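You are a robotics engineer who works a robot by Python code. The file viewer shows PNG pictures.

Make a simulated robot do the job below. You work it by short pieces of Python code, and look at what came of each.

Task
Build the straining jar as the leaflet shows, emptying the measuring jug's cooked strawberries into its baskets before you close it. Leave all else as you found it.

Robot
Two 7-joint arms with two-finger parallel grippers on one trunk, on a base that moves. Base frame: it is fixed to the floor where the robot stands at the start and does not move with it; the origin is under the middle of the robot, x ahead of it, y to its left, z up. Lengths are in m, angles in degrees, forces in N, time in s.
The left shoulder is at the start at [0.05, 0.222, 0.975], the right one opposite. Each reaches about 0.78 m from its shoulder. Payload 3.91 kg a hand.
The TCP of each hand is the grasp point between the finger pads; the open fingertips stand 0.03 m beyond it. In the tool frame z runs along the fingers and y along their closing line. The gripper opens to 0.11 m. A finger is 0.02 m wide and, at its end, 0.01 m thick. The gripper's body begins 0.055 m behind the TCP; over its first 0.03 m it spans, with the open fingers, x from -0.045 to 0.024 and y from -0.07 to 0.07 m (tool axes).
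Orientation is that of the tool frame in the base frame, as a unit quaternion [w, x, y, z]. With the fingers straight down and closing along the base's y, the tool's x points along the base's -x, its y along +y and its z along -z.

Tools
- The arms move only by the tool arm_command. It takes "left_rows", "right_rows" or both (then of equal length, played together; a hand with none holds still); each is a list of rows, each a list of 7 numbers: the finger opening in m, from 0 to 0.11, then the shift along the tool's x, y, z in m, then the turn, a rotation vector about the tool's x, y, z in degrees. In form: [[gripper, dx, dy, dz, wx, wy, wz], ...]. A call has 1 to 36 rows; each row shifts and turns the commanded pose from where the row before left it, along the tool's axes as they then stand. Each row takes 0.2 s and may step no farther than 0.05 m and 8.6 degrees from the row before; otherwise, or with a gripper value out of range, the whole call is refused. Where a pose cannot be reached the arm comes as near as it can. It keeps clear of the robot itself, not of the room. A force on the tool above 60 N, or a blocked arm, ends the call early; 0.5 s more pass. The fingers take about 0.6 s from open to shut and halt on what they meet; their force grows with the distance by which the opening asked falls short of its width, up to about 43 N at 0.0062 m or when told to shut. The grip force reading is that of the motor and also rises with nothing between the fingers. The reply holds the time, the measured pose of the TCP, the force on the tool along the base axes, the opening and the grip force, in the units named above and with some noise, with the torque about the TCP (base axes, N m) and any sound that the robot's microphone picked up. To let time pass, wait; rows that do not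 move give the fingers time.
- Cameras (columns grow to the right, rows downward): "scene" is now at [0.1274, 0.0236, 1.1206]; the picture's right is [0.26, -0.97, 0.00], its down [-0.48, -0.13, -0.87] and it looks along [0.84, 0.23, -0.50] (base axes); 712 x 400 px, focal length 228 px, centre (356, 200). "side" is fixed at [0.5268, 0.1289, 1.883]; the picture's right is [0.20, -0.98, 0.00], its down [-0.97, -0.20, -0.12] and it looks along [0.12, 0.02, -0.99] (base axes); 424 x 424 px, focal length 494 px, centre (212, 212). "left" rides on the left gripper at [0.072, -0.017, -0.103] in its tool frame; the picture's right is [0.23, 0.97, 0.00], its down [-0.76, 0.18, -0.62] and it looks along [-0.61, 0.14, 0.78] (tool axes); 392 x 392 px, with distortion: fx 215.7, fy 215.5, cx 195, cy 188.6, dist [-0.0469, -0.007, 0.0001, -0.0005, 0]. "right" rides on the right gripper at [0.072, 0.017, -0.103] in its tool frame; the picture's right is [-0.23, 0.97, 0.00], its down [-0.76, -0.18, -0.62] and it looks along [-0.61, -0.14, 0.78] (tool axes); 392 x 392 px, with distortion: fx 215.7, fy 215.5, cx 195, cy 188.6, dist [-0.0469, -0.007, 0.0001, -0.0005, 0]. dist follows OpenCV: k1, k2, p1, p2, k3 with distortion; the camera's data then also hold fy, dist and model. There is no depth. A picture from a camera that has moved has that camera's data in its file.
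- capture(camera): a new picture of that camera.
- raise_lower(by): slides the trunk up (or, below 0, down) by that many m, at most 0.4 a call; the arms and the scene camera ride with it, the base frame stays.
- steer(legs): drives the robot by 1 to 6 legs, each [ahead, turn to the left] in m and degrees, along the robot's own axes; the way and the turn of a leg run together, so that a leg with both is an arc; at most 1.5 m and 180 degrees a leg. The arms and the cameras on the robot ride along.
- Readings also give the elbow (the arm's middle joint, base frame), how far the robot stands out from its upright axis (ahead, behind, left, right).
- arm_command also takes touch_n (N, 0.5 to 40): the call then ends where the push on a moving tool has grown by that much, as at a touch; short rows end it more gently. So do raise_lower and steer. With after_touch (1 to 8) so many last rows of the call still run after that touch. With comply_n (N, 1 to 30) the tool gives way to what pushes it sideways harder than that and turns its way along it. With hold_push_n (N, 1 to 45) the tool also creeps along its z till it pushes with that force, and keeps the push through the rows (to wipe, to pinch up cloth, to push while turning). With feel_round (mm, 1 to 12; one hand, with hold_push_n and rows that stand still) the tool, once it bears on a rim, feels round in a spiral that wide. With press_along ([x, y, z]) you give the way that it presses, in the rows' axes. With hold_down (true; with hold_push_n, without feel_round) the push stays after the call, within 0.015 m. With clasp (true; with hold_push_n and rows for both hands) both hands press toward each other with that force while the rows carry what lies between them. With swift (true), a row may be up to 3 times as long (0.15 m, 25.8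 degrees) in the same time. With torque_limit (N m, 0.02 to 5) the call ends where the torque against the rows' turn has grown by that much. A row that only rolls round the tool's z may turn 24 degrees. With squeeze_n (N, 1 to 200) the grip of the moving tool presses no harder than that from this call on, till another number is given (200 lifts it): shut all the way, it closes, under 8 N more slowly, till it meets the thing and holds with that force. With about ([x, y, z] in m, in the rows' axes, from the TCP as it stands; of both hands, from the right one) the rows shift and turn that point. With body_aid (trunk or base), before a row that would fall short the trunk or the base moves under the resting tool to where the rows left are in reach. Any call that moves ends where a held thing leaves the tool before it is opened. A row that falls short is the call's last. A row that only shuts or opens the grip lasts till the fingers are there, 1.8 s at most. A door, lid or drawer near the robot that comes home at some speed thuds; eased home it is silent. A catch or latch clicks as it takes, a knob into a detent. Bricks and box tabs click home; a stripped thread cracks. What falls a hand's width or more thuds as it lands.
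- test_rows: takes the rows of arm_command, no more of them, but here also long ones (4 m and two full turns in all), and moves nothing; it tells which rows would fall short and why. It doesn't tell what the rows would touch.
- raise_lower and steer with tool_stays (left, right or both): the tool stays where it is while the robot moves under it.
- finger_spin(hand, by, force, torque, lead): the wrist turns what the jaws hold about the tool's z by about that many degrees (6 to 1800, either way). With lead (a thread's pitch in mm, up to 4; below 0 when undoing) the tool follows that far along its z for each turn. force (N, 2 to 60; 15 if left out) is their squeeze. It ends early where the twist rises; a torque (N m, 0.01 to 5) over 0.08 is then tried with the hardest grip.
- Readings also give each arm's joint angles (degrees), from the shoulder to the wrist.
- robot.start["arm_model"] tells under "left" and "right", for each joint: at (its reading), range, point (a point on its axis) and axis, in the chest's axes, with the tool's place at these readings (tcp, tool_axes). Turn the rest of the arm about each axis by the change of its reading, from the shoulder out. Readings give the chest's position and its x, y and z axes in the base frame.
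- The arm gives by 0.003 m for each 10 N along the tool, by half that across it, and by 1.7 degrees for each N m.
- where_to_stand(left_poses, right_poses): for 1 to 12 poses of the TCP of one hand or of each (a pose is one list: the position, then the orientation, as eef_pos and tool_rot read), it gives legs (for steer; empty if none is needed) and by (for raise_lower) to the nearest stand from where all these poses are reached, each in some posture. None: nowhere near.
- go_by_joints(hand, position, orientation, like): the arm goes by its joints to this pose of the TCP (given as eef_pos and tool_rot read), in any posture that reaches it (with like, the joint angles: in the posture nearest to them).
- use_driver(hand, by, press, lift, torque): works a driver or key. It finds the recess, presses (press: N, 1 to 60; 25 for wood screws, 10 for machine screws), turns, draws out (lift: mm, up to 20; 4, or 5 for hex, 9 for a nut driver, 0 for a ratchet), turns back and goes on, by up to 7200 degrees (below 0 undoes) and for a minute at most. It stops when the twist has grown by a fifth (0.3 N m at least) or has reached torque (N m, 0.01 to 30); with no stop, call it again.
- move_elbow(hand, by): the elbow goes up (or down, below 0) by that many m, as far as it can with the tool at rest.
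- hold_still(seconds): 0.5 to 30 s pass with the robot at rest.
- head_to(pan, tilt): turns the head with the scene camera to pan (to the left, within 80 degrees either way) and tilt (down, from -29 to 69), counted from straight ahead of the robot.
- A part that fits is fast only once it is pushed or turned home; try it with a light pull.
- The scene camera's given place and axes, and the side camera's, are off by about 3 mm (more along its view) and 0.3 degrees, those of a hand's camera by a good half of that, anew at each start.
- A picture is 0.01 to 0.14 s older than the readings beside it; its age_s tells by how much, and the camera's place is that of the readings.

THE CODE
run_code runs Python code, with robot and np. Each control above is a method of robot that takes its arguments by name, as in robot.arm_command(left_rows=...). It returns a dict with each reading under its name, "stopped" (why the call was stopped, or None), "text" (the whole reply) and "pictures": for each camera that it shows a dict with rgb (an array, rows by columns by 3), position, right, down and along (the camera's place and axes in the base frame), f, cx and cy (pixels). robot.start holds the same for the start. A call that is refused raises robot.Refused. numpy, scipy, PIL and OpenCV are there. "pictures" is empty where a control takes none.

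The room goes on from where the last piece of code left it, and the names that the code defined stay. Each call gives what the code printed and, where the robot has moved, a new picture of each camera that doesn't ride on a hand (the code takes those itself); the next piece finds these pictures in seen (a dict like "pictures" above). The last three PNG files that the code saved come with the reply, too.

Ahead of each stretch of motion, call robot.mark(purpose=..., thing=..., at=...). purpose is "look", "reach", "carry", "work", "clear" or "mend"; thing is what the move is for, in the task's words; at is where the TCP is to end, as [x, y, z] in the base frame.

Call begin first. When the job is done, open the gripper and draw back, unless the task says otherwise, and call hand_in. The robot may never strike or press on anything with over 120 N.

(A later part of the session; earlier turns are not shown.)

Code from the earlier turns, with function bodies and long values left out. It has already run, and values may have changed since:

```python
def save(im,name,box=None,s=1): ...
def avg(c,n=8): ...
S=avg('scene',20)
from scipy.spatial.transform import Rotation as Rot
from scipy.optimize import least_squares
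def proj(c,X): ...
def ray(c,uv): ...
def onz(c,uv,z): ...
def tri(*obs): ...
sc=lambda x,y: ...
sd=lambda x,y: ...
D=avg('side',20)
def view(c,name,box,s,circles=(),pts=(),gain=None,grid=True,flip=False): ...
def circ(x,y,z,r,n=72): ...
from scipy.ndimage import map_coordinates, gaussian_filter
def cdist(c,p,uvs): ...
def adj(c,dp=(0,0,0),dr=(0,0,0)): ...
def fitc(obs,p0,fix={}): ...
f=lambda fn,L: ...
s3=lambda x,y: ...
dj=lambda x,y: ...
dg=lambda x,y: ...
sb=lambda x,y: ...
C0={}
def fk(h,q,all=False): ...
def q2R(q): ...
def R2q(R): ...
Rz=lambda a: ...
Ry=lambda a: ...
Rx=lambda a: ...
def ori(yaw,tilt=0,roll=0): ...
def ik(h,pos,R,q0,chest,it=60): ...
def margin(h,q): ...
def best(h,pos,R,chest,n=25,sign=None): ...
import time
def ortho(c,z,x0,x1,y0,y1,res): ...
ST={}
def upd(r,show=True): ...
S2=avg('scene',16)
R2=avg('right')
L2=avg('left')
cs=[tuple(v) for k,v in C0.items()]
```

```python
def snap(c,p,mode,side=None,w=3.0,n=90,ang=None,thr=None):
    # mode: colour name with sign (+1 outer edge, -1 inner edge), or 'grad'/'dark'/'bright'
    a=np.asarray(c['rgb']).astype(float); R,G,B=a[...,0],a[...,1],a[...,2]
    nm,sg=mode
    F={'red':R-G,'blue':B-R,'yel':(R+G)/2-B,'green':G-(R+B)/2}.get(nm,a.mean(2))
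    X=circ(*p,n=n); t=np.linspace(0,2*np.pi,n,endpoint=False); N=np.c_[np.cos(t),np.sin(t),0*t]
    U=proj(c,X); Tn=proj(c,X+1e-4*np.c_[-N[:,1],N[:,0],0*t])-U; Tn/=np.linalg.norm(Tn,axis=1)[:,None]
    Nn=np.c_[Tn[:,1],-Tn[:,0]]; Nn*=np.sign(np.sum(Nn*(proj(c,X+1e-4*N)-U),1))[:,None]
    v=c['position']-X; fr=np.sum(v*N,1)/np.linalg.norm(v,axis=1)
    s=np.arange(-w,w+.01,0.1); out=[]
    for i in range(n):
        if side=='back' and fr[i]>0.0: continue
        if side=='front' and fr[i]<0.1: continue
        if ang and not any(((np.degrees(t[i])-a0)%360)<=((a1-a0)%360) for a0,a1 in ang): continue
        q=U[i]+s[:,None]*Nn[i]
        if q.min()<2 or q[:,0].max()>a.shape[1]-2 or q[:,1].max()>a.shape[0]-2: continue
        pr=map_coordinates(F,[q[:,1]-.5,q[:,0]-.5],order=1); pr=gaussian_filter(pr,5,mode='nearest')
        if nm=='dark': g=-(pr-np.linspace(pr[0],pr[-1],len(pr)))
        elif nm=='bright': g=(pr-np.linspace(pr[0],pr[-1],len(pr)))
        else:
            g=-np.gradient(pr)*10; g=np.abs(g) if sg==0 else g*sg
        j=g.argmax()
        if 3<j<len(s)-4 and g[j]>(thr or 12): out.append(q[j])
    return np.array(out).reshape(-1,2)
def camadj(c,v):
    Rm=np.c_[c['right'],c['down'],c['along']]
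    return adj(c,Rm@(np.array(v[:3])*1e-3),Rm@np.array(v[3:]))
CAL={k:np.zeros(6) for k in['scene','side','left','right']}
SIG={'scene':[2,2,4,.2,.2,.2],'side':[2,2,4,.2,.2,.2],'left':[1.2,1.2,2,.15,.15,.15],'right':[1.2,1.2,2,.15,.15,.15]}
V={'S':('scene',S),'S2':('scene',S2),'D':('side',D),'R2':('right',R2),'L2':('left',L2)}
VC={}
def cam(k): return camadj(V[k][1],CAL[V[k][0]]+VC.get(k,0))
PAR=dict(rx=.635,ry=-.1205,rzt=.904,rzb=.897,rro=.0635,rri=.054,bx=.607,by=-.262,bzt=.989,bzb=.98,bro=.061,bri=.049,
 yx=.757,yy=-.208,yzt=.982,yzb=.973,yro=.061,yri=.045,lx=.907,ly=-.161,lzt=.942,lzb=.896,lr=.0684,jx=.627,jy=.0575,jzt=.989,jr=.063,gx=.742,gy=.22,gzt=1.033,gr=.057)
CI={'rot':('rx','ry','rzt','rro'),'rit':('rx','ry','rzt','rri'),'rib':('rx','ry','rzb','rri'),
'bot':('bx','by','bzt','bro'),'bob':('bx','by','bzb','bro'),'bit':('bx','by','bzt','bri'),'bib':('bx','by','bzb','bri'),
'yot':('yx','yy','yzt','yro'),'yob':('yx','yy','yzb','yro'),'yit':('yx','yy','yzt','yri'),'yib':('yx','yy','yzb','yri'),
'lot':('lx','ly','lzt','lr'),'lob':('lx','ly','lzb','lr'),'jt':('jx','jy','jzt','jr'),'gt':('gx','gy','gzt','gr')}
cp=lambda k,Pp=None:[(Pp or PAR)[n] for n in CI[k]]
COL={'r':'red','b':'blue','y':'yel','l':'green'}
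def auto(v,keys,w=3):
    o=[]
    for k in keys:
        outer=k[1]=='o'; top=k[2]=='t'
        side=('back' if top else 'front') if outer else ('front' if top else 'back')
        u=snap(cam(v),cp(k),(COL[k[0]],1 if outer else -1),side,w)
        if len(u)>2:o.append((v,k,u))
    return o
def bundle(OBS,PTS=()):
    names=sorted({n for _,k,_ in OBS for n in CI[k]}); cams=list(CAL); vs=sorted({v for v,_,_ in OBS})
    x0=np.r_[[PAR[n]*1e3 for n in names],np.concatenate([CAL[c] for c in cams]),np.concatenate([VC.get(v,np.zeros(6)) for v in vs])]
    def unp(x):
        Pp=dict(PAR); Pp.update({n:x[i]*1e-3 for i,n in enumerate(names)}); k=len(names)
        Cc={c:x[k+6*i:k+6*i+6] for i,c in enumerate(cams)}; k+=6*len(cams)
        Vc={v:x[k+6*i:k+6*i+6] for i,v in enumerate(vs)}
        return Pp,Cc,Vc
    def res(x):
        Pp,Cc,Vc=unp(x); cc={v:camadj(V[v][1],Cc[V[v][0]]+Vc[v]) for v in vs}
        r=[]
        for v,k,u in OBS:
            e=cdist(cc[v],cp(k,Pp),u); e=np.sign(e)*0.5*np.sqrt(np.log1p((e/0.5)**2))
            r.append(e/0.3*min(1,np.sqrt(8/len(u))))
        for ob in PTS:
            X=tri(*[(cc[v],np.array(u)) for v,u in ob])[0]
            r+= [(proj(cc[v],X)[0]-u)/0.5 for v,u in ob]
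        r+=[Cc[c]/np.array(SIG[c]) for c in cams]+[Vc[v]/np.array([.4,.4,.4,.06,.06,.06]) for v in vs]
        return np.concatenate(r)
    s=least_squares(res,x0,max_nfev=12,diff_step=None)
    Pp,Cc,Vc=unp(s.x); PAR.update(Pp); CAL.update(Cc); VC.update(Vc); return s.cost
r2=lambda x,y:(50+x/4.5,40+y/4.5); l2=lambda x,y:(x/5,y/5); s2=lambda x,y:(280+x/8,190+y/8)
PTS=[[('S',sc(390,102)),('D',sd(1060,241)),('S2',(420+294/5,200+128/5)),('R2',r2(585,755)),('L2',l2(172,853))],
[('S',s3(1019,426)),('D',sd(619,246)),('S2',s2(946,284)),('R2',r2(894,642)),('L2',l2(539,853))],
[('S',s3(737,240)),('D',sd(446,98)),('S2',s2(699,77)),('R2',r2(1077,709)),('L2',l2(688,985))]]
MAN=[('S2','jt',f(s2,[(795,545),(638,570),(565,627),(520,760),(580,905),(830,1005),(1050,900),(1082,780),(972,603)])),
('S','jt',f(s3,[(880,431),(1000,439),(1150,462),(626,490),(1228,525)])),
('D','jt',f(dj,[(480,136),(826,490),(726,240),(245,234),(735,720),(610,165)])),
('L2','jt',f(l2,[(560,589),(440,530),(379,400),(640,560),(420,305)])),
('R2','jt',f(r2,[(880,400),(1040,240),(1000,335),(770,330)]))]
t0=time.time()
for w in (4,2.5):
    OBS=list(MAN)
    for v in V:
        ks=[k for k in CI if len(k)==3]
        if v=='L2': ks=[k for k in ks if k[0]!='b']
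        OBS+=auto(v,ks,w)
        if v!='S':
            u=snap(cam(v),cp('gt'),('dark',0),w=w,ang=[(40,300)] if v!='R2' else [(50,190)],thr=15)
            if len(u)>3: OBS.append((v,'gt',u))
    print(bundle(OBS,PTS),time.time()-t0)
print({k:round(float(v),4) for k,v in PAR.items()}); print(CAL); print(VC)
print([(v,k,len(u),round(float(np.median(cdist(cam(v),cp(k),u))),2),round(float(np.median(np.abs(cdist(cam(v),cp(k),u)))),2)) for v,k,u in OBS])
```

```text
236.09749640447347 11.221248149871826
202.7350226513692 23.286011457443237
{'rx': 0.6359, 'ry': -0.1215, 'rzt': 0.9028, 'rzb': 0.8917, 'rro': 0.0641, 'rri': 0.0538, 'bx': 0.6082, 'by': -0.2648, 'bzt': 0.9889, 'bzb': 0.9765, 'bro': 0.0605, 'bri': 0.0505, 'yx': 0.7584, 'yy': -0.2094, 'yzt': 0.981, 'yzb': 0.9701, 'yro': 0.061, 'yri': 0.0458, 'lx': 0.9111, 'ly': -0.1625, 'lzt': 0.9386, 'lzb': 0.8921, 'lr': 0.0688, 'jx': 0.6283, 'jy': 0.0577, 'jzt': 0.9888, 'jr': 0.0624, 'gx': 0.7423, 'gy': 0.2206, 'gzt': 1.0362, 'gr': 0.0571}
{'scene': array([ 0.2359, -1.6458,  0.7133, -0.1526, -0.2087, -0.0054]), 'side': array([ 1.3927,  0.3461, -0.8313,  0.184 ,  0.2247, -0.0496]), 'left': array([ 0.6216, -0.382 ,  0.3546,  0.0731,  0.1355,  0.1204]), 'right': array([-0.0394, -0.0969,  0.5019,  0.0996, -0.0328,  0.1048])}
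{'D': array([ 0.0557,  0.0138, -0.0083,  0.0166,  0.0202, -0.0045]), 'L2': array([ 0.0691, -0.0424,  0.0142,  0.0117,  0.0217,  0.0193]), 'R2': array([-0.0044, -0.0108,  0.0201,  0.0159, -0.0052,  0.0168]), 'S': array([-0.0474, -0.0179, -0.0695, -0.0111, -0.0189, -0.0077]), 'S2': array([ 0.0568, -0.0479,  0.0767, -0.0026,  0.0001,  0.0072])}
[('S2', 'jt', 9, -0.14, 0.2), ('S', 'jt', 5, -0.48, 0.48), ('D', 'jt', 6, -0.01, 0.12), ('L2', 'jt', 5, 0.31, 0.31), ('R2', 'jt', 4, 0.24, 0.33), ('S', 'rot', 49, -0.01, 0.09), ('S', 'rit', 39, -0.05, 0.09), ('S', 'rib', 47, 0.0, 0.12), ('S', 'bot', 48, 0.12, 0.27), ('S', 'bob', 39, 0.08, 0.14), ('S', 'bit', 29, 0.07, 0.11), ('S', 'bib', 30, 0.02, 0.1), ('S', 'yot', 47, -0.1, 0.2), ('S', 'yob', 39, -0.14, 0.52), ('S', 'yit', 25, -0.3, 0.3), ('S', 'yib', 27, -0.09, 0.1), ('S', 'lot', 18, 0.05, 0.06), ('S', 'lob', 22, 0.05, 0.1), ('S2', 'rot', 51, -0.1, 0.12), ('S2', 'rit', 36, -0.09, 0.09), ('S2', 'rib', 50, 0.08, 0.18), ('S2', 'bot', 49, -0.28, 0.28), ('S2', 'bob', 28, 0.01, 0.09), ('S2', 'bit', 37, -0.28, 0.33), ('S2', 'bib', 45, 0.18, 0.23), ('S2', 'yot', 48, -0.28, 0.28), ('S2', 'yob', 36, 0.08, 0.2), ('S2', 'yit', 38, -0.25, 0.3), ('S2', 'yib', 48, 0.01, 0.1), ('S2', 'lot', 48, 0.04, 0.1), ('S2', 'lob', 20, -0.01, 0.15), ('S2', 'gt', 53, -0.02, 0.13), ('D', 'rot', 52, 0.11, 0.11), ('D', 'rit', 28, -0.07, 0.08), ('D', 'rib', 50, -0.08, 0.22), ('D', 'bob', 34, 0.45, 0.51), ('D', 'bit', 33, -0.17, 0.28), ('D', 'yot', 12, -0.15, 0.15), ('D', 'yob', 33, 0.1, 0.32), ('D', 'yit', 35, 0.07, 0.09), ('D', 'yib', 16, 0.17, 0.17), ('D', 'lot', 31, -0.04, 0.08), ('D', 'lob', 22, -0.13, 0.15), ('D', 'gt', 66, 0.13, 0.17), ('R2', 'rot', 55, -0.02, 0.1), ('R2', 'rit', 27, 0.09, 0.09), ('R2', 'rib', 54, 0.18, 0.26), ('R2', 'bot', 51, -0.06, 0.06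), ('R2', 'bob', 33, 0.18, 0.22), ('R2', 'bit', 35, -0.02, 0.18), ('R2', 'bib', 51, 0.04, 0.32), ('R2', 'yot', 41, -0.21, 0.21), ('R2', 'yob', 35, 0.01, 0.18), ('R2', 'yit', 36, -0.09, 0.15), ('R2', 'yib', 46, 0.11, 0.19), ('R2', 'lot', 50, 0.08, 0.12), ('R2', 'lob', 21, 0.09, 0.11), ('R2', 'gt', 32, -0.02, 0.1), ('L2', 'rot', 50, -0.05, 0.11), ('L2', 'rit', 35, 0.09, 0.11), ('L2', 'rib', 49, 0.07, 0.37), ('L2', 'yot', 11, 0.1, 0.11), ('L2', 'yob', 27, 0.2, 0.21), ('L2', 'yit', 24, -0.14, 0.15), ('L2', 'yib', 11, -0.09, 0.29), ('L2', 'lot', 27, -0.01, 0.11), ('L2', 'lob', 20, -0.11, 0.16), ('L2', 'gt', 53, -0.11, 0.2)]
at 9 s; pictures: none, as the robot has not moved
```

```python
from scipy.spatial.transform import Slerp
CMD={}
def meas(h): return np.array(ST[h+'_eef_pos'],float),q2R(ST[h+'_tool_rot'])
GR={'left':0.11,'right':0.11}
def torows(p0,R0,poses,grips):
    rows=[]
    for (p,R),g in zip(poses,grips):
        rows.append([float(g)]+(R0.T@(p-p0)).tolist()+np.degrees(Rot.from_matrix(R0.T@R).as_rotvec()).tolist()); p0,R0=p,R
    return rows
def plan(h,wps,v=0.04,w=7.5,blend=0.03,start=None,ramp=2.5):
    p0,R0=start or meas(h); ps=[p0];Rs=[R0]
    for p,R in wps: ps.append(np.array(p,float)); Rs.append(Rs[-1] if R is None else R)
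    L=[0]
    for i in range(1,len(ps)):
        L.append(L[-1]+max(np.linalg.norm(ps[i]-ps[i-1])/v,np.degrees(Rot.from_matrix(Rs[i-1].T@Rs[i]).magnitude())/w,1e-3))
    T=L[-1]; s=np.linspace(0,T,801); Pp=np.array([np.interp(s,L,[p[k] for p in ps]) for k in range(3)]).T
    if len(ps)>2 and blend:
        m=int(min(blend/v,L[1],T-L[-2])/T*800)
        if m>1:
            E=np.vstack([2*Pp[0]-Pp[m:0:-1],Pp,2*Pp[-1]-Pp[-2:-m-2:-1]]); k=np.ones(2*m+1)/(2*m+1)
            Pp=np.array([np.convolve(E[:,j],k,'valid') for j in range(3)]).T
    n=max(1,int(np.ceil(T)))
    while True:
        i=np.arange(n)+0.5; vel=np.minimum(1,np.minimum(i+.3,n-i+.3)/ramp)
        if vel.sum()>=T: break
        n+=1
    u=np.clip(np.cumsum(vel)/vel.sum()*T,0,T); sl=Slerp(L,Rot.from_matrix(Rs))
    return [(np.array([np.interp(x,s,Pp[:,k]) for k in range(3)]),sl(x).as_matrix()) for x in u]
def brief(r,hs):
    for h in hs: print(h,'t',r['time_s'],'pos',r[h+'_eef_pos'],'rot',r[h+'_tool_rot'],'F',r[h+'_ft_force'],'T',r[h+'_torque'],'w',r[h+'_gripper_width'],'g',r[h+'_grasp_force'],'q',r[h+'_joint angles'],'elb',r[h+'_elbow'])
    known=('time_s','left_','right_','trunk','robot x','stands','chest','head')
    ex=[l for l in r['text'].split('\n') if not l.startswith(known) or 'mean' in l]
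    print(' chest',r['chest position'],ex)
def mkrows(h,wps,grip=None,hold=0,gwin=(0,1),**kw):
    poses=plan(h,wps,**kw); poses+= [poses[-1]]*hold; n=len(poses)
    g1=GR[h] if grip is None else grip
    gs=GR[h]+(g1-GR[h])*np.clip(((np.arange(n)+1)/n-gwin[0])/(gwin[1]-gwin[0]),0,1)
    # keep changes of the opening at 4 mm or more
    out=[];cur=GR[h]
    for g in gs:
        if abs(g-cur)>=0.004 or g==g1: cur=g1 if abs(g1-g)<0.004 else g
        out.append(cur)
    out[-1]=g1
    return torows(*(kw.get('start') or meas(h)),poses,out),g1
def go(h,wps,grip=None,hold=0,gwin=(0,1),test=False,opt={},**kw):
    rows,g1=mkrows(h,wps,grip,hold,gwin,**kw)
    if test: print(len(rows),robot.test_rows(**{h+'_rows':rows})['text']); return
    r=robot.arm_command(**{h+'_rows':rows},**opt); GR[h]=g1; upd(r,False); brief(r,[h]); return r
def grip(h,g,n=1,**opt):
    r=robot.arm_command(**{h+'_rows':[[g,0,0,0,0,0,0]]*n},**opt); GR[h]=g; upd(r,False); brief(r,[h]); return r
def pic(c,n=5): return camadj(avg(c,n),CAL[c])
RP=ori(-60); ey=RP[:,1]
pr=np.array([PAR['rx'],PAR['ry'],0])+ey*0.0588
print(ey,pr)
W=[([pr[0],pr[1],1.08],RP),([pr[0],pr[1],0.975],RP)]
go('right',W,0.035,test=True)
```

```text
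[0.866 0.5   0.   ] [ 0.6869 -0.0921  0.    ]
13 every row is in reach
at 9 s; pictures: scene, side
```

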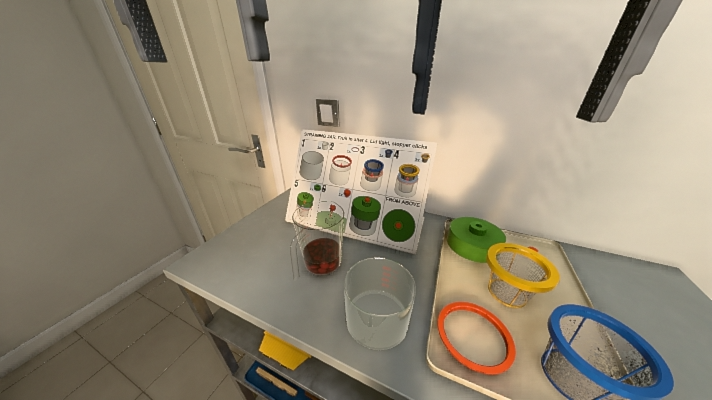

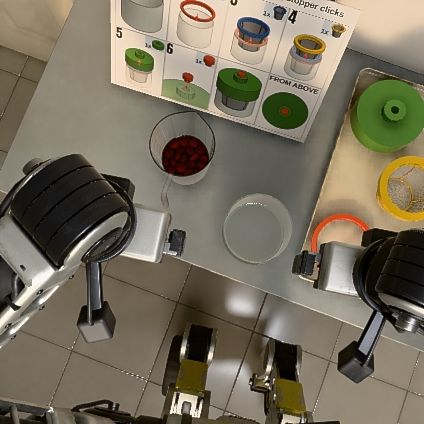

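```python
robot.mark(purpose='reach',thing='red sealing ring',at=[float(pr[0]),float(pr[1]),0.925])
go('right',W,0.035)
V['R3']=('right',avg('right')); R3=cam('R3')
view(R3,'a.png',(0,0,392,260),3.6,[cp('rot'),cp('rit'),cp('jt'),cp('bot')])
```

```text
right t 12.0 pos [0.684, -0.0912, 0.9735] rot [0.0, 0.502, 0.865, 0.0] F [0.0, 0.4, -0.3] T [0.0, -0.01, -0.02] w 0.0349 g 0.1 q [108.6, 22.9, -117.6, 91.5, -72.4, 70.3, -58.5] elb [0.536, -0.3216, 1.2547]
 chest [0.2187, 0.0003, 1.1746] ["right joints allow a turn about the tool's z of: [240.0, -110.0]", 'stops so far: 1']
at 12 s; pictures: scene, side, a.png
```

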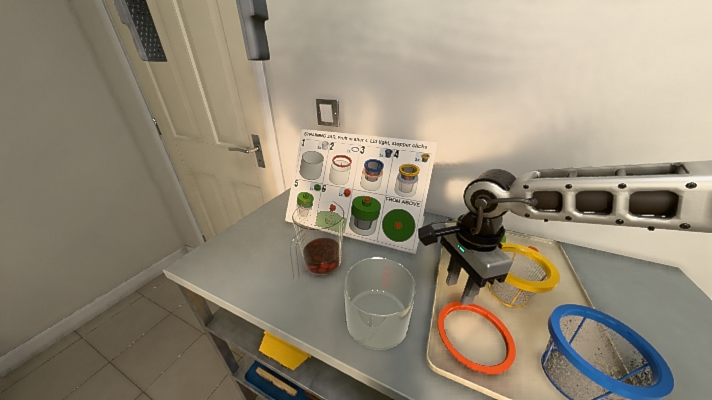

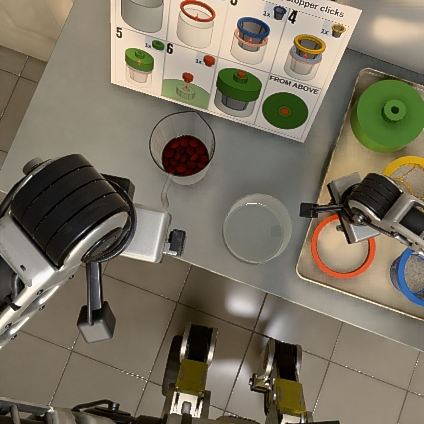

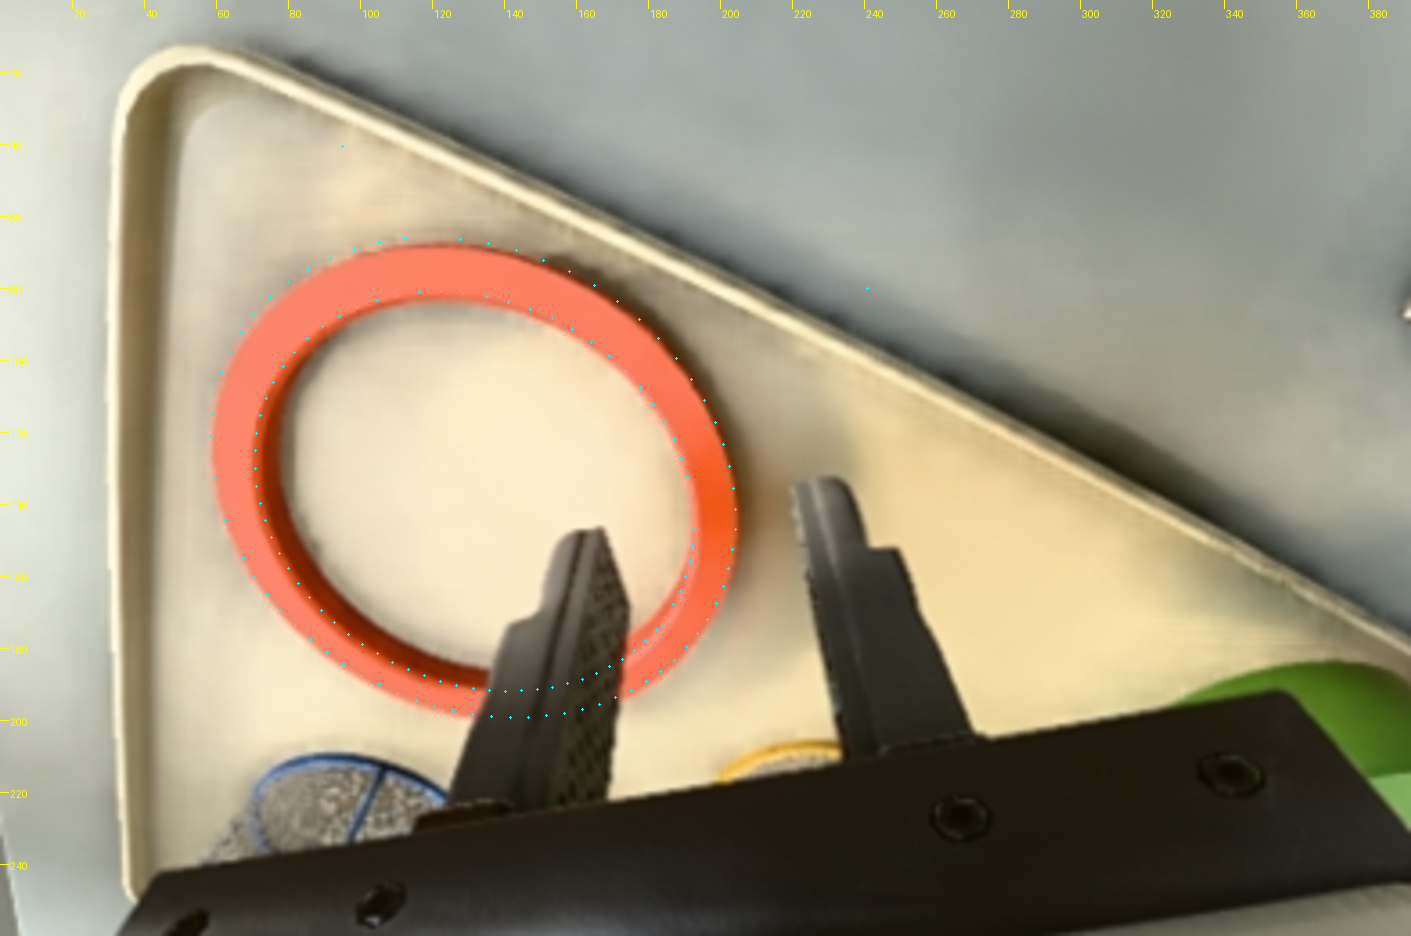

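```python
OBS+=auto('R3',['rot','rit','rib'],4)
print(bundle(OBS,PTS))
print({k:round(float(v),4) for k,v in PAR.items()}); print(CAL['right'],VC['R3'])
R3=cam('R3')
def fingerpts(h):
    p,R=meas(h); w=ST[h+'_gripper_width']/2
    return [p+R@np.array([x,s*(w+t),z]) for s in(-1,1) for x in(-.01,.01) for t in(0,.01) for z in(.03,)]+[p+R@np.array([x,s*w,z]) for s in(-1,1) for x in(-.01,.01) for z in(.02,.01,0,-.01)]
view(R3,'a.png',(50,55,280,235),6,[cp('rot'),cp('rit'),cp('rib')],fingerpts('right'))
print(V['R3'][1]['position'],meas('right')[0]+meas('right')[1]@np.array([.072,.017,-.103]))
print([robot.capture(camera='right')['pictures']['right']['position'] for i in range(3)])
```

```text
211.45854555411816
{'rx': 0.6355, 'ry': -0.1225, 'rzt': 0.9031, 'rzb': 0.892, 'rro': 0.0643, 'rri': 0.0537, 'bx': 0.6077, 'by': -0.2658, 'bzt': 0.9893, 'bzb': 0.9769, 'bro': 0.0605, 'bri': 0.0505, 'yx': 0.7579, 'yy': -0.2105, 'yzt': 0.9814, 'yzb': 0.9705, 'yro': 0.061, 'yri': 0.0458, 'lx': 0.9107, 'ly': -0.1637, 'lzt': 0.939, 'lzb': 0.8925, 'lr': 0.0688, 'jx': 0.628, 'jy': 0.0567, 'jzt': 0.9891, 'jr': 0.0624, 'gx': 0.742, 'gy': 0.2196, 'gzt': 1.0364, 'gr': 0.0571}
[-0.9022 -0.4803  0.0232  0.076  -0.0503  0.1226] [-0.0474 -0.1784 -0.0436  0.0127  0.0049  0.0107]
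[ 0.6639 -0.0198  1.078 ] [ 0.663  -0.0203  1.0765]
[array([ 0.6639, -0.0198,  1.078 ]), array([ 0.6639, -0.0198,  1.078 ]), array([ 0.6639, -0.0198,  1.078 ])]
at 12 s; pictures: a.png
```

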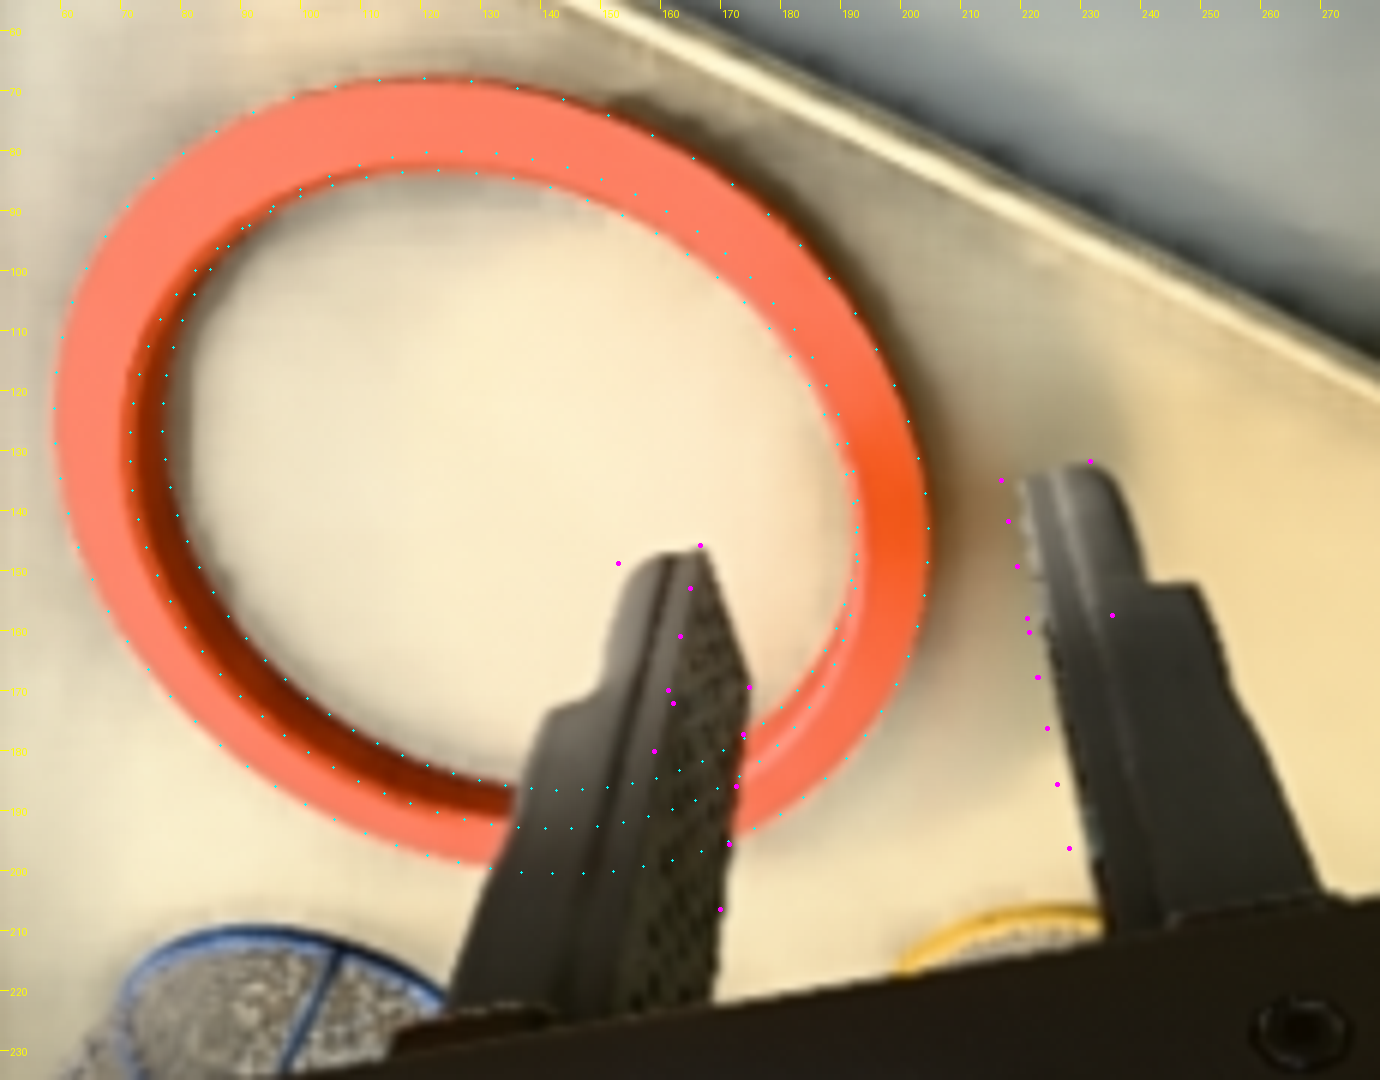

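```python
for v in ['S','S2','L2','R2','D']:
    c=cam(v); p=[PAR['rx'],PAR['ry'],0.896,PAR['rro']]
    u=snap(c,p,('red',1),'front',3)
    print(v,len(u),fitc([(c,u)],p,{0:p[0],1:p[1],3:p[3]}))
view(cam('S'),'a.png',(445,165,520,210),18,[cp('rot'),[PAR['rx'],PAR['ry'],0.892,PAR['rro'],'yellow']])
view(cam('S'),'b.png',(480,120,640,220),9)
```

```text
S 39 (array([ 0.6355, -0.1225,  0.8973,  0.0643]), np.float64(0.7658352628306875))
S2 34 (array([ 0.6355, -0.1225,  0.901 ,  0.0643]), np.float64(0.237015701909702))
L2 35 (array([ 0.6355, -0.1225,  0.9005,  0.0643]), np.float64(0.16464516014473077))
R2 24 (array([ 0.6355, -0.1225,  0.8994,  0.0643]), np.float64(0.10955775882904911))
D 26 (array([ 0.6355, -0.1225,  0.9023,  0.0643]), np.float64(0.09108032535888681))
at 12 s; pictures: a.png, b.png
```

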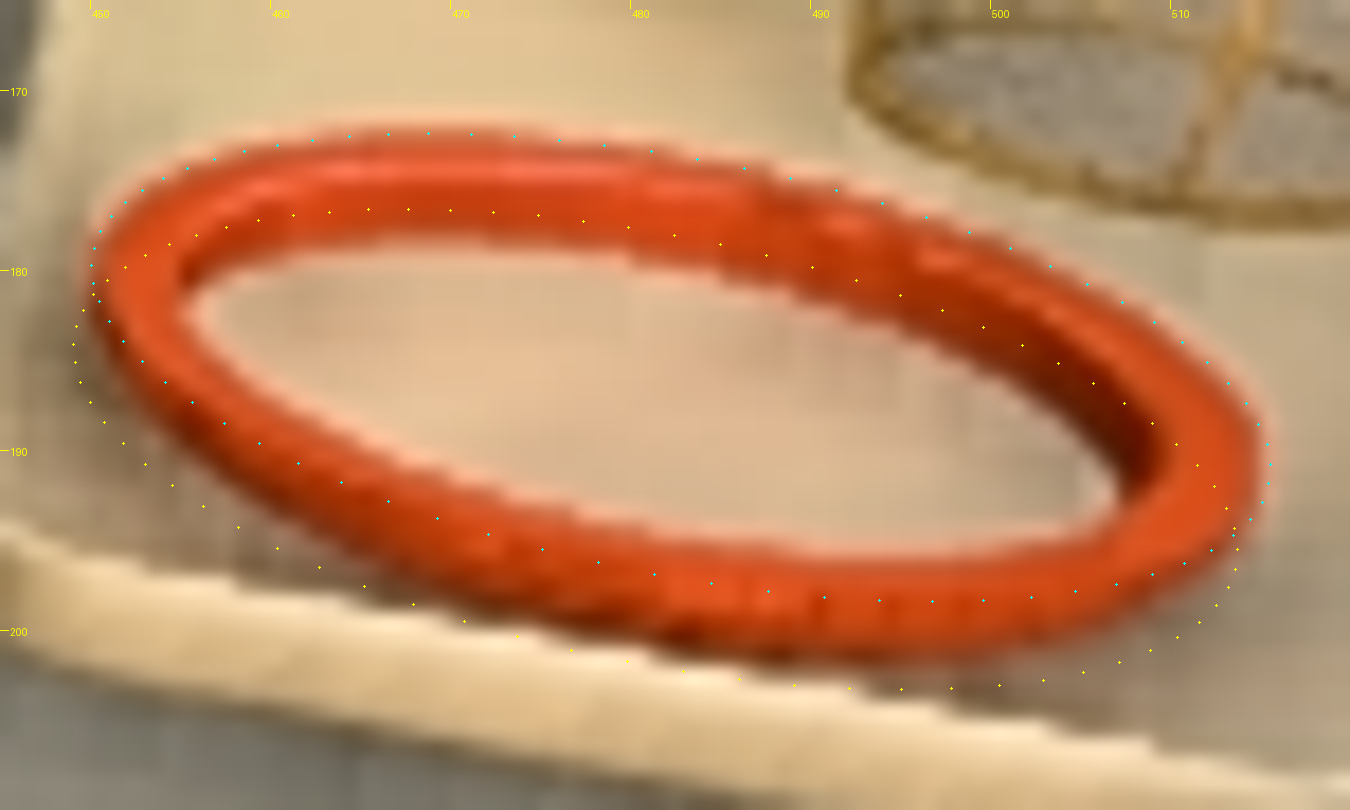

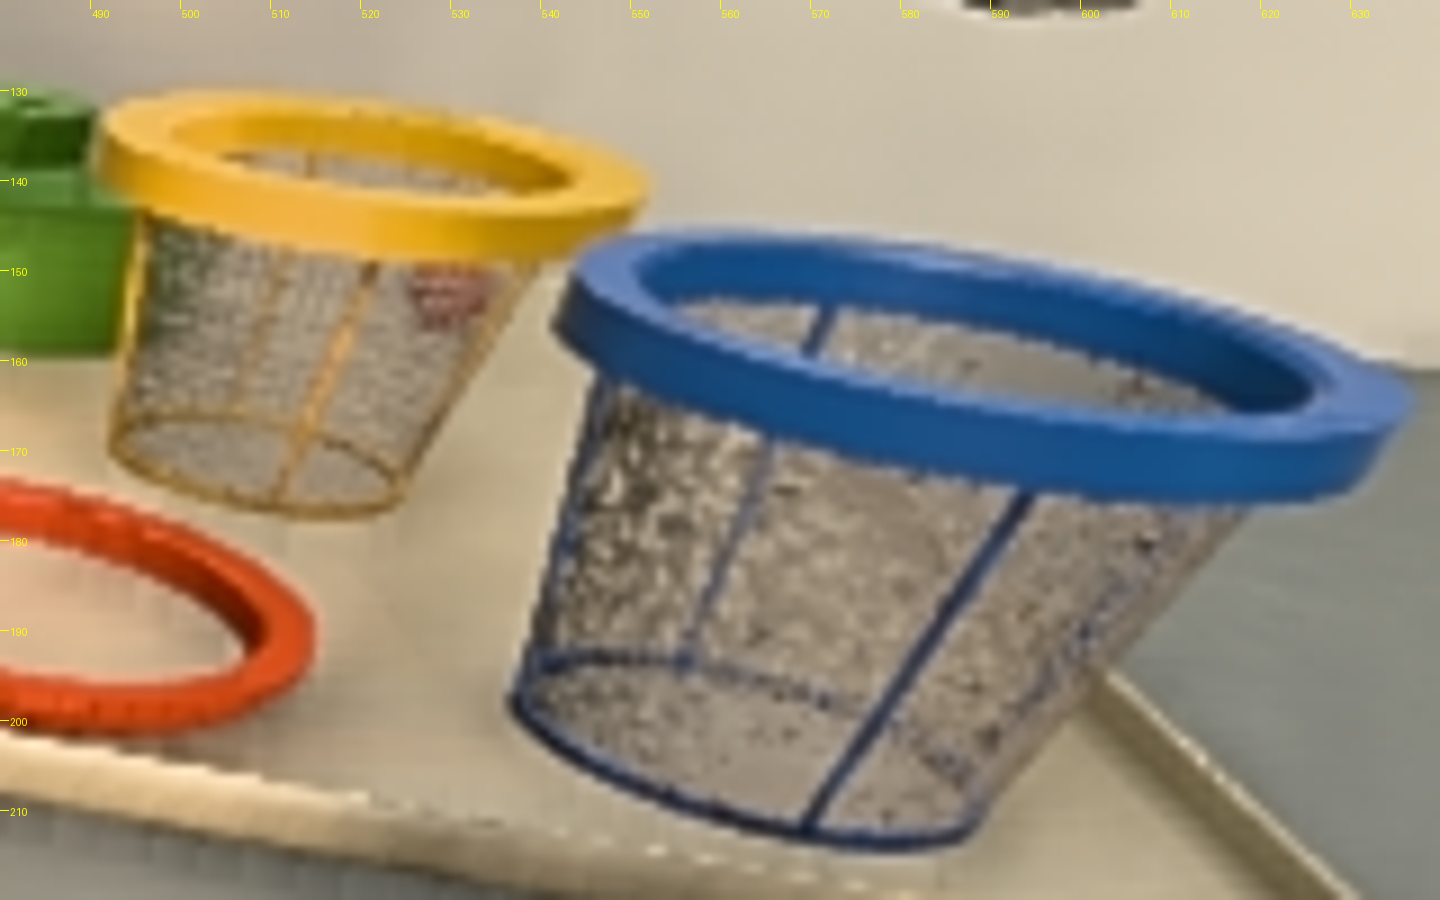

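```python
pr=np.array([PAR['rx'],PAR['ry'],0])+ey*0.0585
go('right',[([pr[0],pr[1],0.9265],RP)],v=0.025)
grip('right',0.0,squeeze_n=20)
R4=pic('right')
view(R4,'a.png',(0,0,392,260),3.6,[cp('rot'),cp('rit'),cp('rib')],fingerpts('right'))
```

```text
right t 13.2 pos [0.6879, -0.0943, 0.9268] rot [0.001, 0.498, 0.867, -0.001] F [0.5, 0.0, 0.1] T [-0.02, 0.03, 0.01] w 0.0349 g 0.1 q [103.3, 21.9, -119.7, 89.6, -76.3, 66.1, -58.8] elb [0.545, -0.3163, 1.2302]
 chest [0.2186, 0.0003, 1.1746] ["right joints allow a turn about the tool's z of: [240.0, -110.0]", 'stops so far: 1']
right t 14.8 pos [0.6877, -0.0943, 0.9269] rot [0.001, 0.498, 0.867, -0.001] F [0.5, -0.3, -0.4] T [-0.02, 0.01, -0.01] w 0.0104 g 17.6 q [103.3, 21.9, -119.7, 89.6, -76.3, 66.1, -58.8] elb [0.545, -0.3163, 1.2302]
 chest [0.2186, 0.0003, 1.1746] ['left_mean force: [-0.01, 0.01, 0.02]', 'right_mean force: [0.11, 0.08, 0.06]', "right joints allow a turn about the tool's z of: [240.0, -110.0]", 'stops so far: 1']
at 15 s; pictures: scene, side, a.png
```

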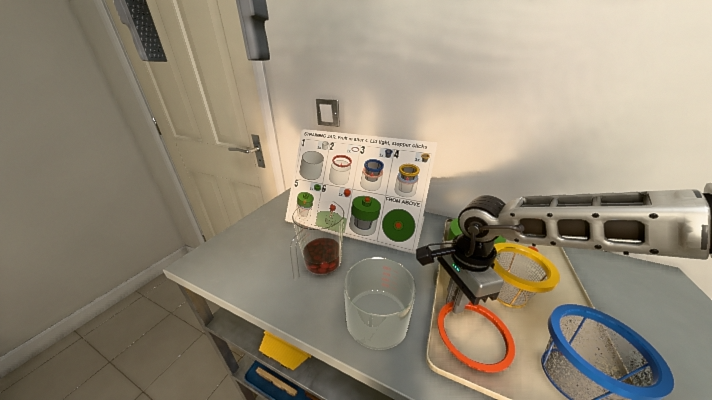

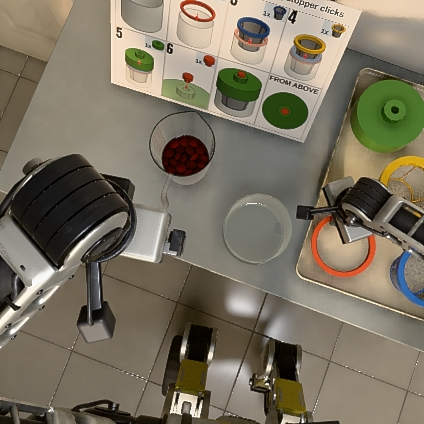

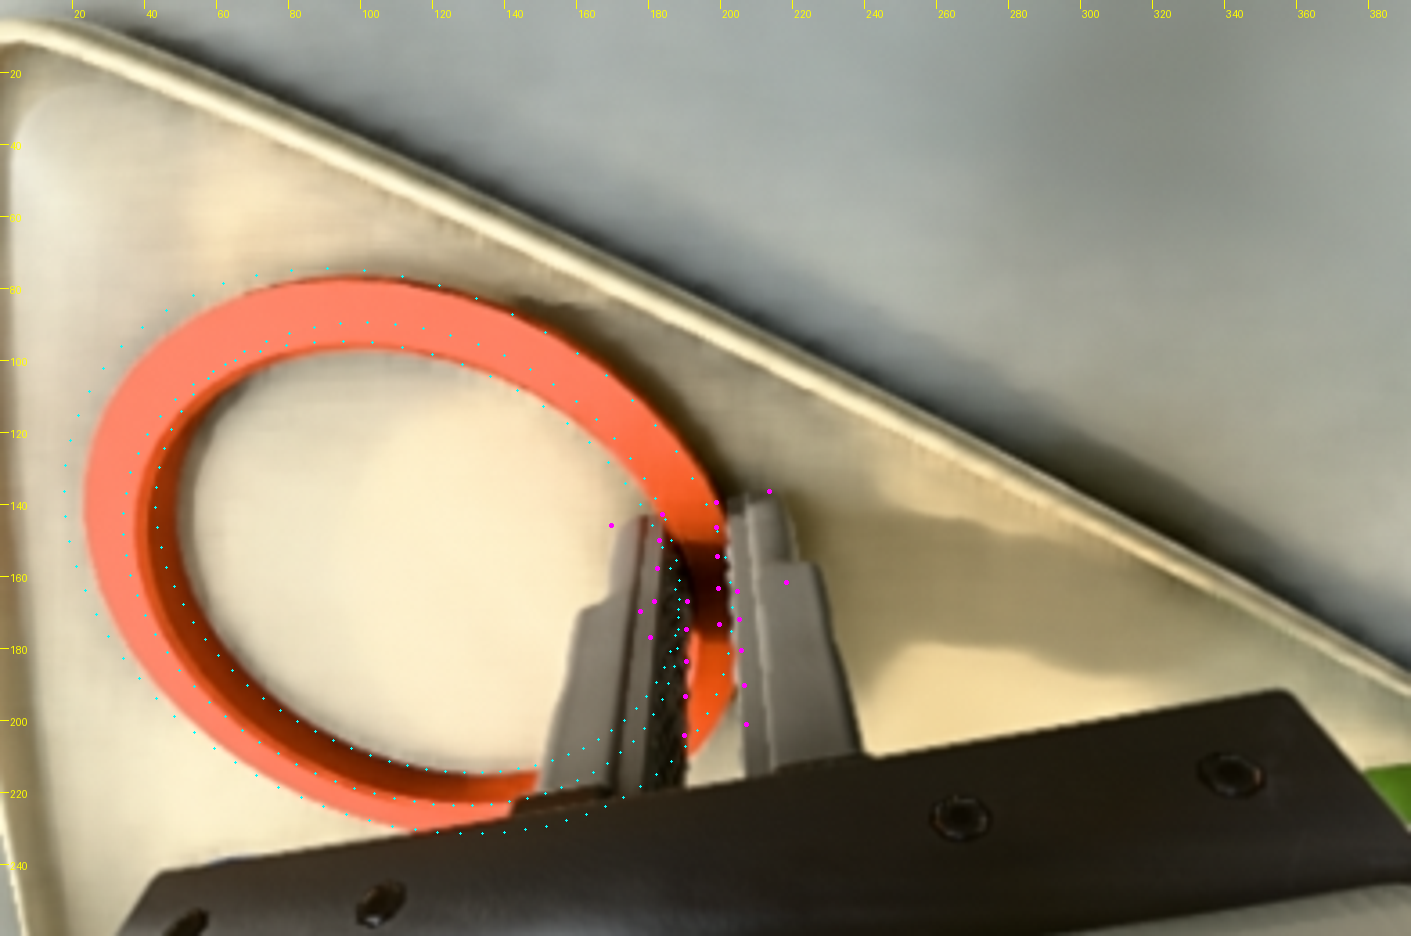

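```python
J=np.array([PAR['jx'],PAR['jy'],0]); pj=J+ey*0.058
robot.mark(purpose='carry',thing='red sealing ring',at=[float(pj[0]),float(pj[1]),1.016])
p,_=meas('right')
go('right',[([p[0],p[1]+0.015,1.06],RP),([pj[0],pj[1],1.046],RP)],v=0.035)
V['R5']=('right',avg('right')); R5=cam('R5'); S5=pic('scene'); D5=pic('side'); L5=pic('left')
view(R5,'a.png',(0,0,392,260),3.6,[cp('jt')])
view(S5,'b.png',(320,200,450,360),7,[cp('jt')])
```

```text
right t 17.5 pos [0.6795, 0.0851, 1.0471] rot [0.001, 0.502, 0.865, 0.001] F [0.5, 0.3, -0.4] T [0.02, 0.03, 0.02] w 0.0105 g 18.0 q [110.5, -6.5, -108.3, 64.6, -62.5, 81.2, -54.1] elb [0.5471, -0.1718, 1.2718]
 chest [0.2166, -0.0004, 1.1758] ["right joints allow a turn about the tool's z of: [230.0, -120.0]", 'stops so far: 1']
at 18 s; pictures: scene, side, a.png, b.png
```

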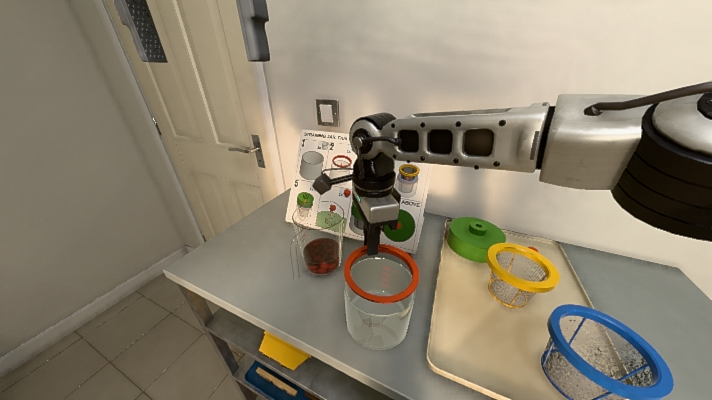

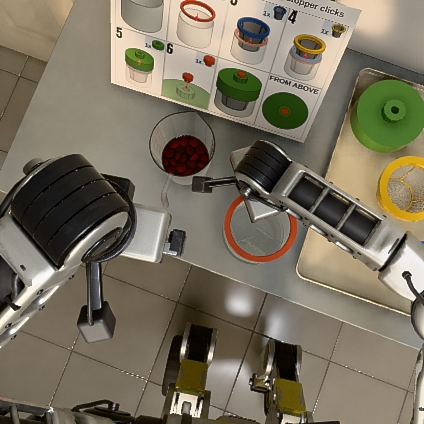

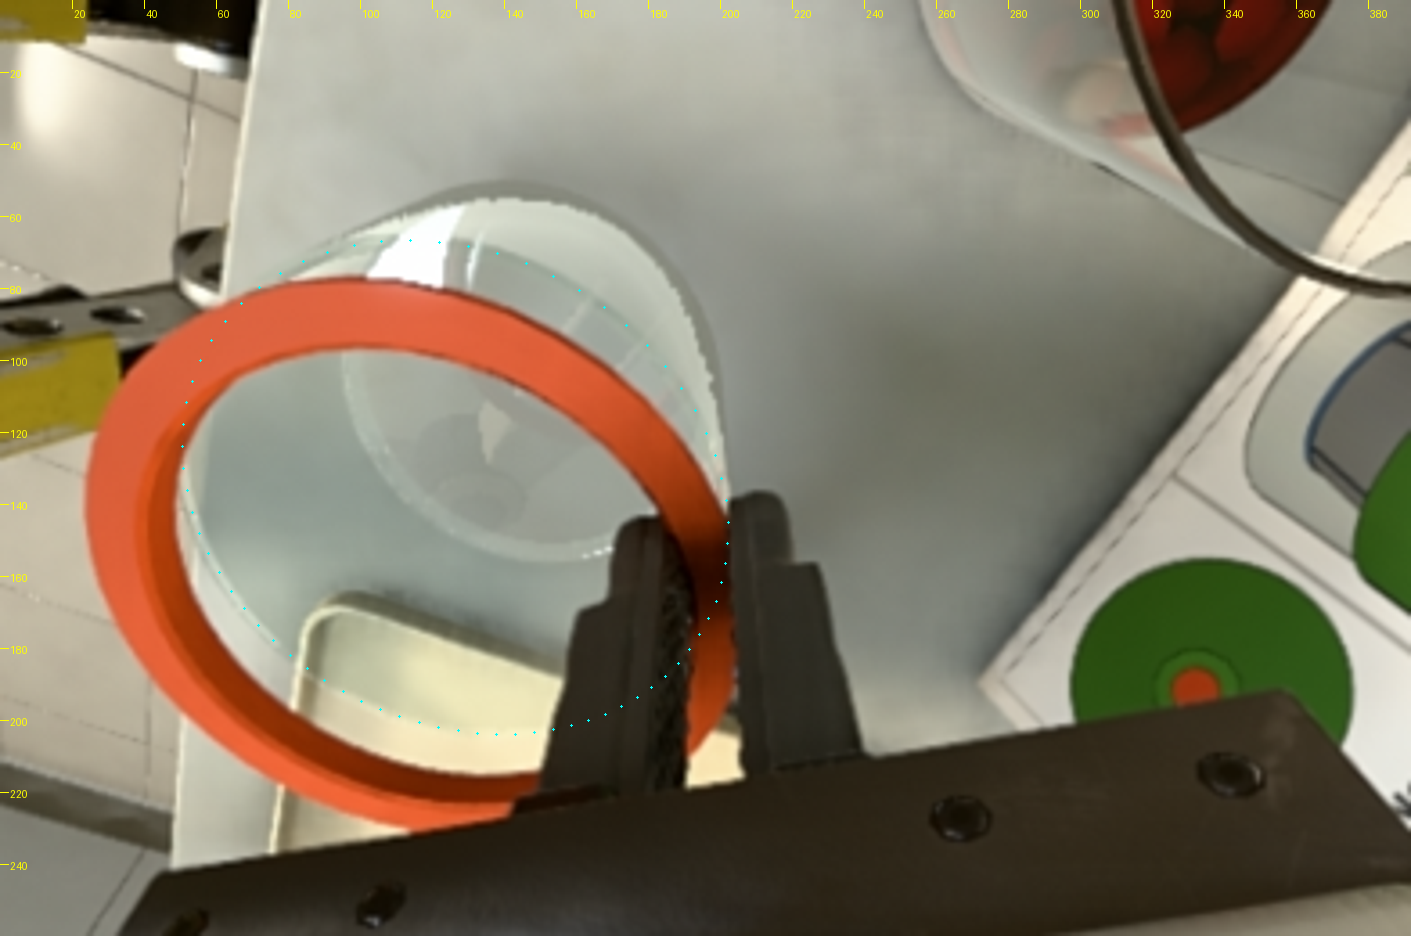

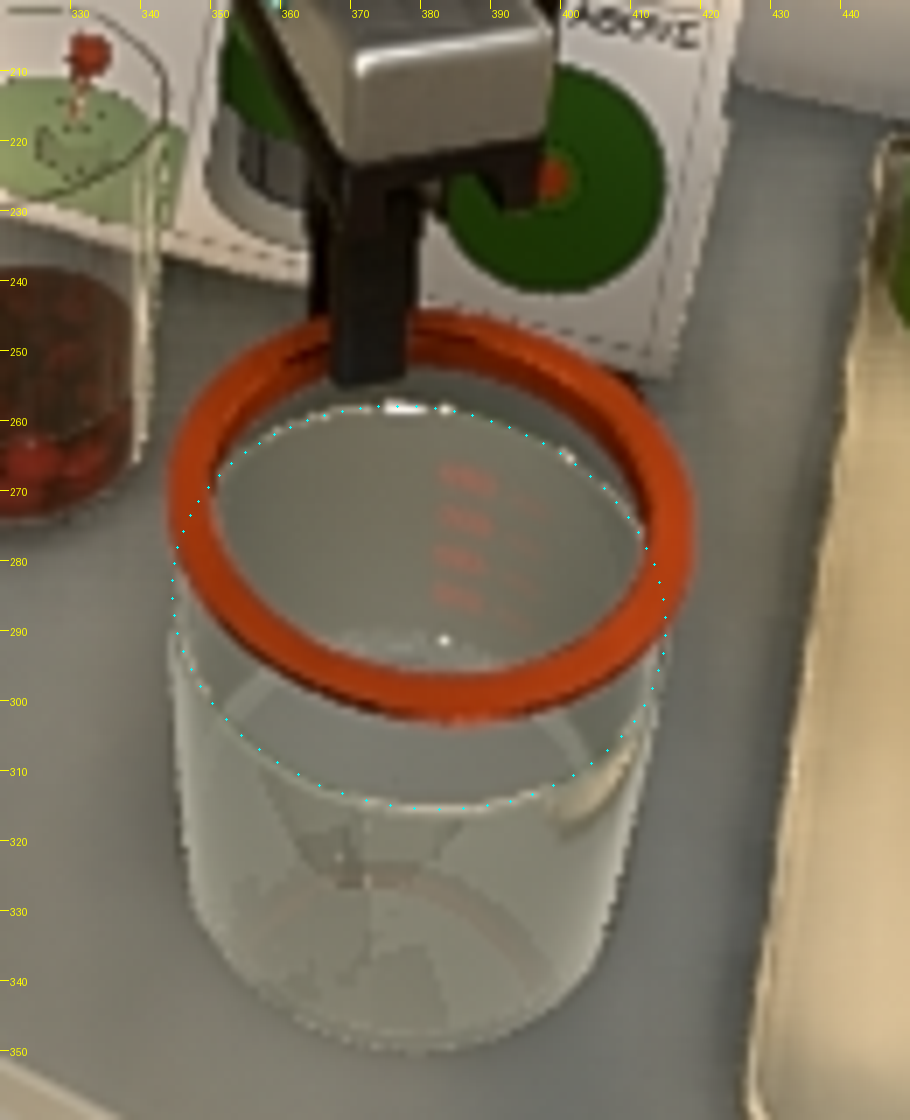

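```python
def fitring(cs,col,p0,ro,ri,hi,ho,fixz=False,ws=(5,2.5),parts=('ot','it','ib','ob'),thr=None):
    p=np.array(p0,float)
    defs={'ot':(0,ro,1,'back'),'it':(0,ri,-1,'front'),'ib':(hi,ri,-1,'back'),'ob':(ho,ro,1,'front')}
    for w in ws:
        ob=[]
        for c in cs:
            for k in parts:
                dz,r,sg,side=defs[k]
                u=snap(c,[p[0],p[1],p[2]-dz,r],(col,sg),side,w,thr=thr)
                if len(u)>2: ob.append((c,dz,r,u))
        def res(x):
            q=np.r_[x*1e-3,p[2]] if fixz else x*1e-3
            return np.concatenate([cdist(c,[q[0],q[1],q[2]-dz,r],u) for c,dz,r,u in ob])
        s=least_squares(res,(p[:2] if fixz else p)*1e3,loss='cauchy',f_scale=0.5)
        p[:len(s.x)]=s.x*1e-3
    return p,round(float(np.median(np.abs(s.fun))),2),len(s.fun)
RG=('red',); rd=(PAR['rro'],PAR['rri'],0.011,0.003)
pa=fitring([R5,S5,D5,L5],'red',[.629,.056,1.023],*rd); print(pa)
for n,c in zip('RSDL',[R5,S5,D5,L5]): print(n,fitring([c],'red',pa[0],*rd),fitring([c],'red',pa[0],*rd,fixz=True))
u=snap(S5,cp('jt'),('bright',0),w=2,thr=4); print(len(u),fitc([(S5,u)],cp('jt'),{2:PAR['jzt']}))
view(R5,'a.png',(30,40,220,220),7,[cp('jt')],gain=(40,99))
view(L5,'b.png',(50,20,170,140),8,[cp('jt')])
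```

```text
(array([0.6294, 0.0554, 1.0234]), 0.21, 489)
R (array([0.6292, 0.0551, 1.0231]), 0.3, 134) (array([0.6294, 0.0553, 1.0234]), 0.3, 134)
S (array([0.6293, 0.0557, 1.0234]), 0.2, 161) (array([0.6292, 0.0557, 1.0234]), 0.2, 161)
D (array([0.6289, 0.0561, 1.0198]), 0.18, 68) (array([0.6285, 0.0564, 1.0234]), 0.23, 68)
L (array([0.6297, 0.055 , 1.0233]), 0.2, 129) (array([0.6297, 0.0551, 1.0234]), 0.2, 129)
65 (array([0.6274, 0.0568, 0.9891, 0.0623]), np.float64(0.4606303675985098))
at 18 s; pictures: a.png, b.png
```

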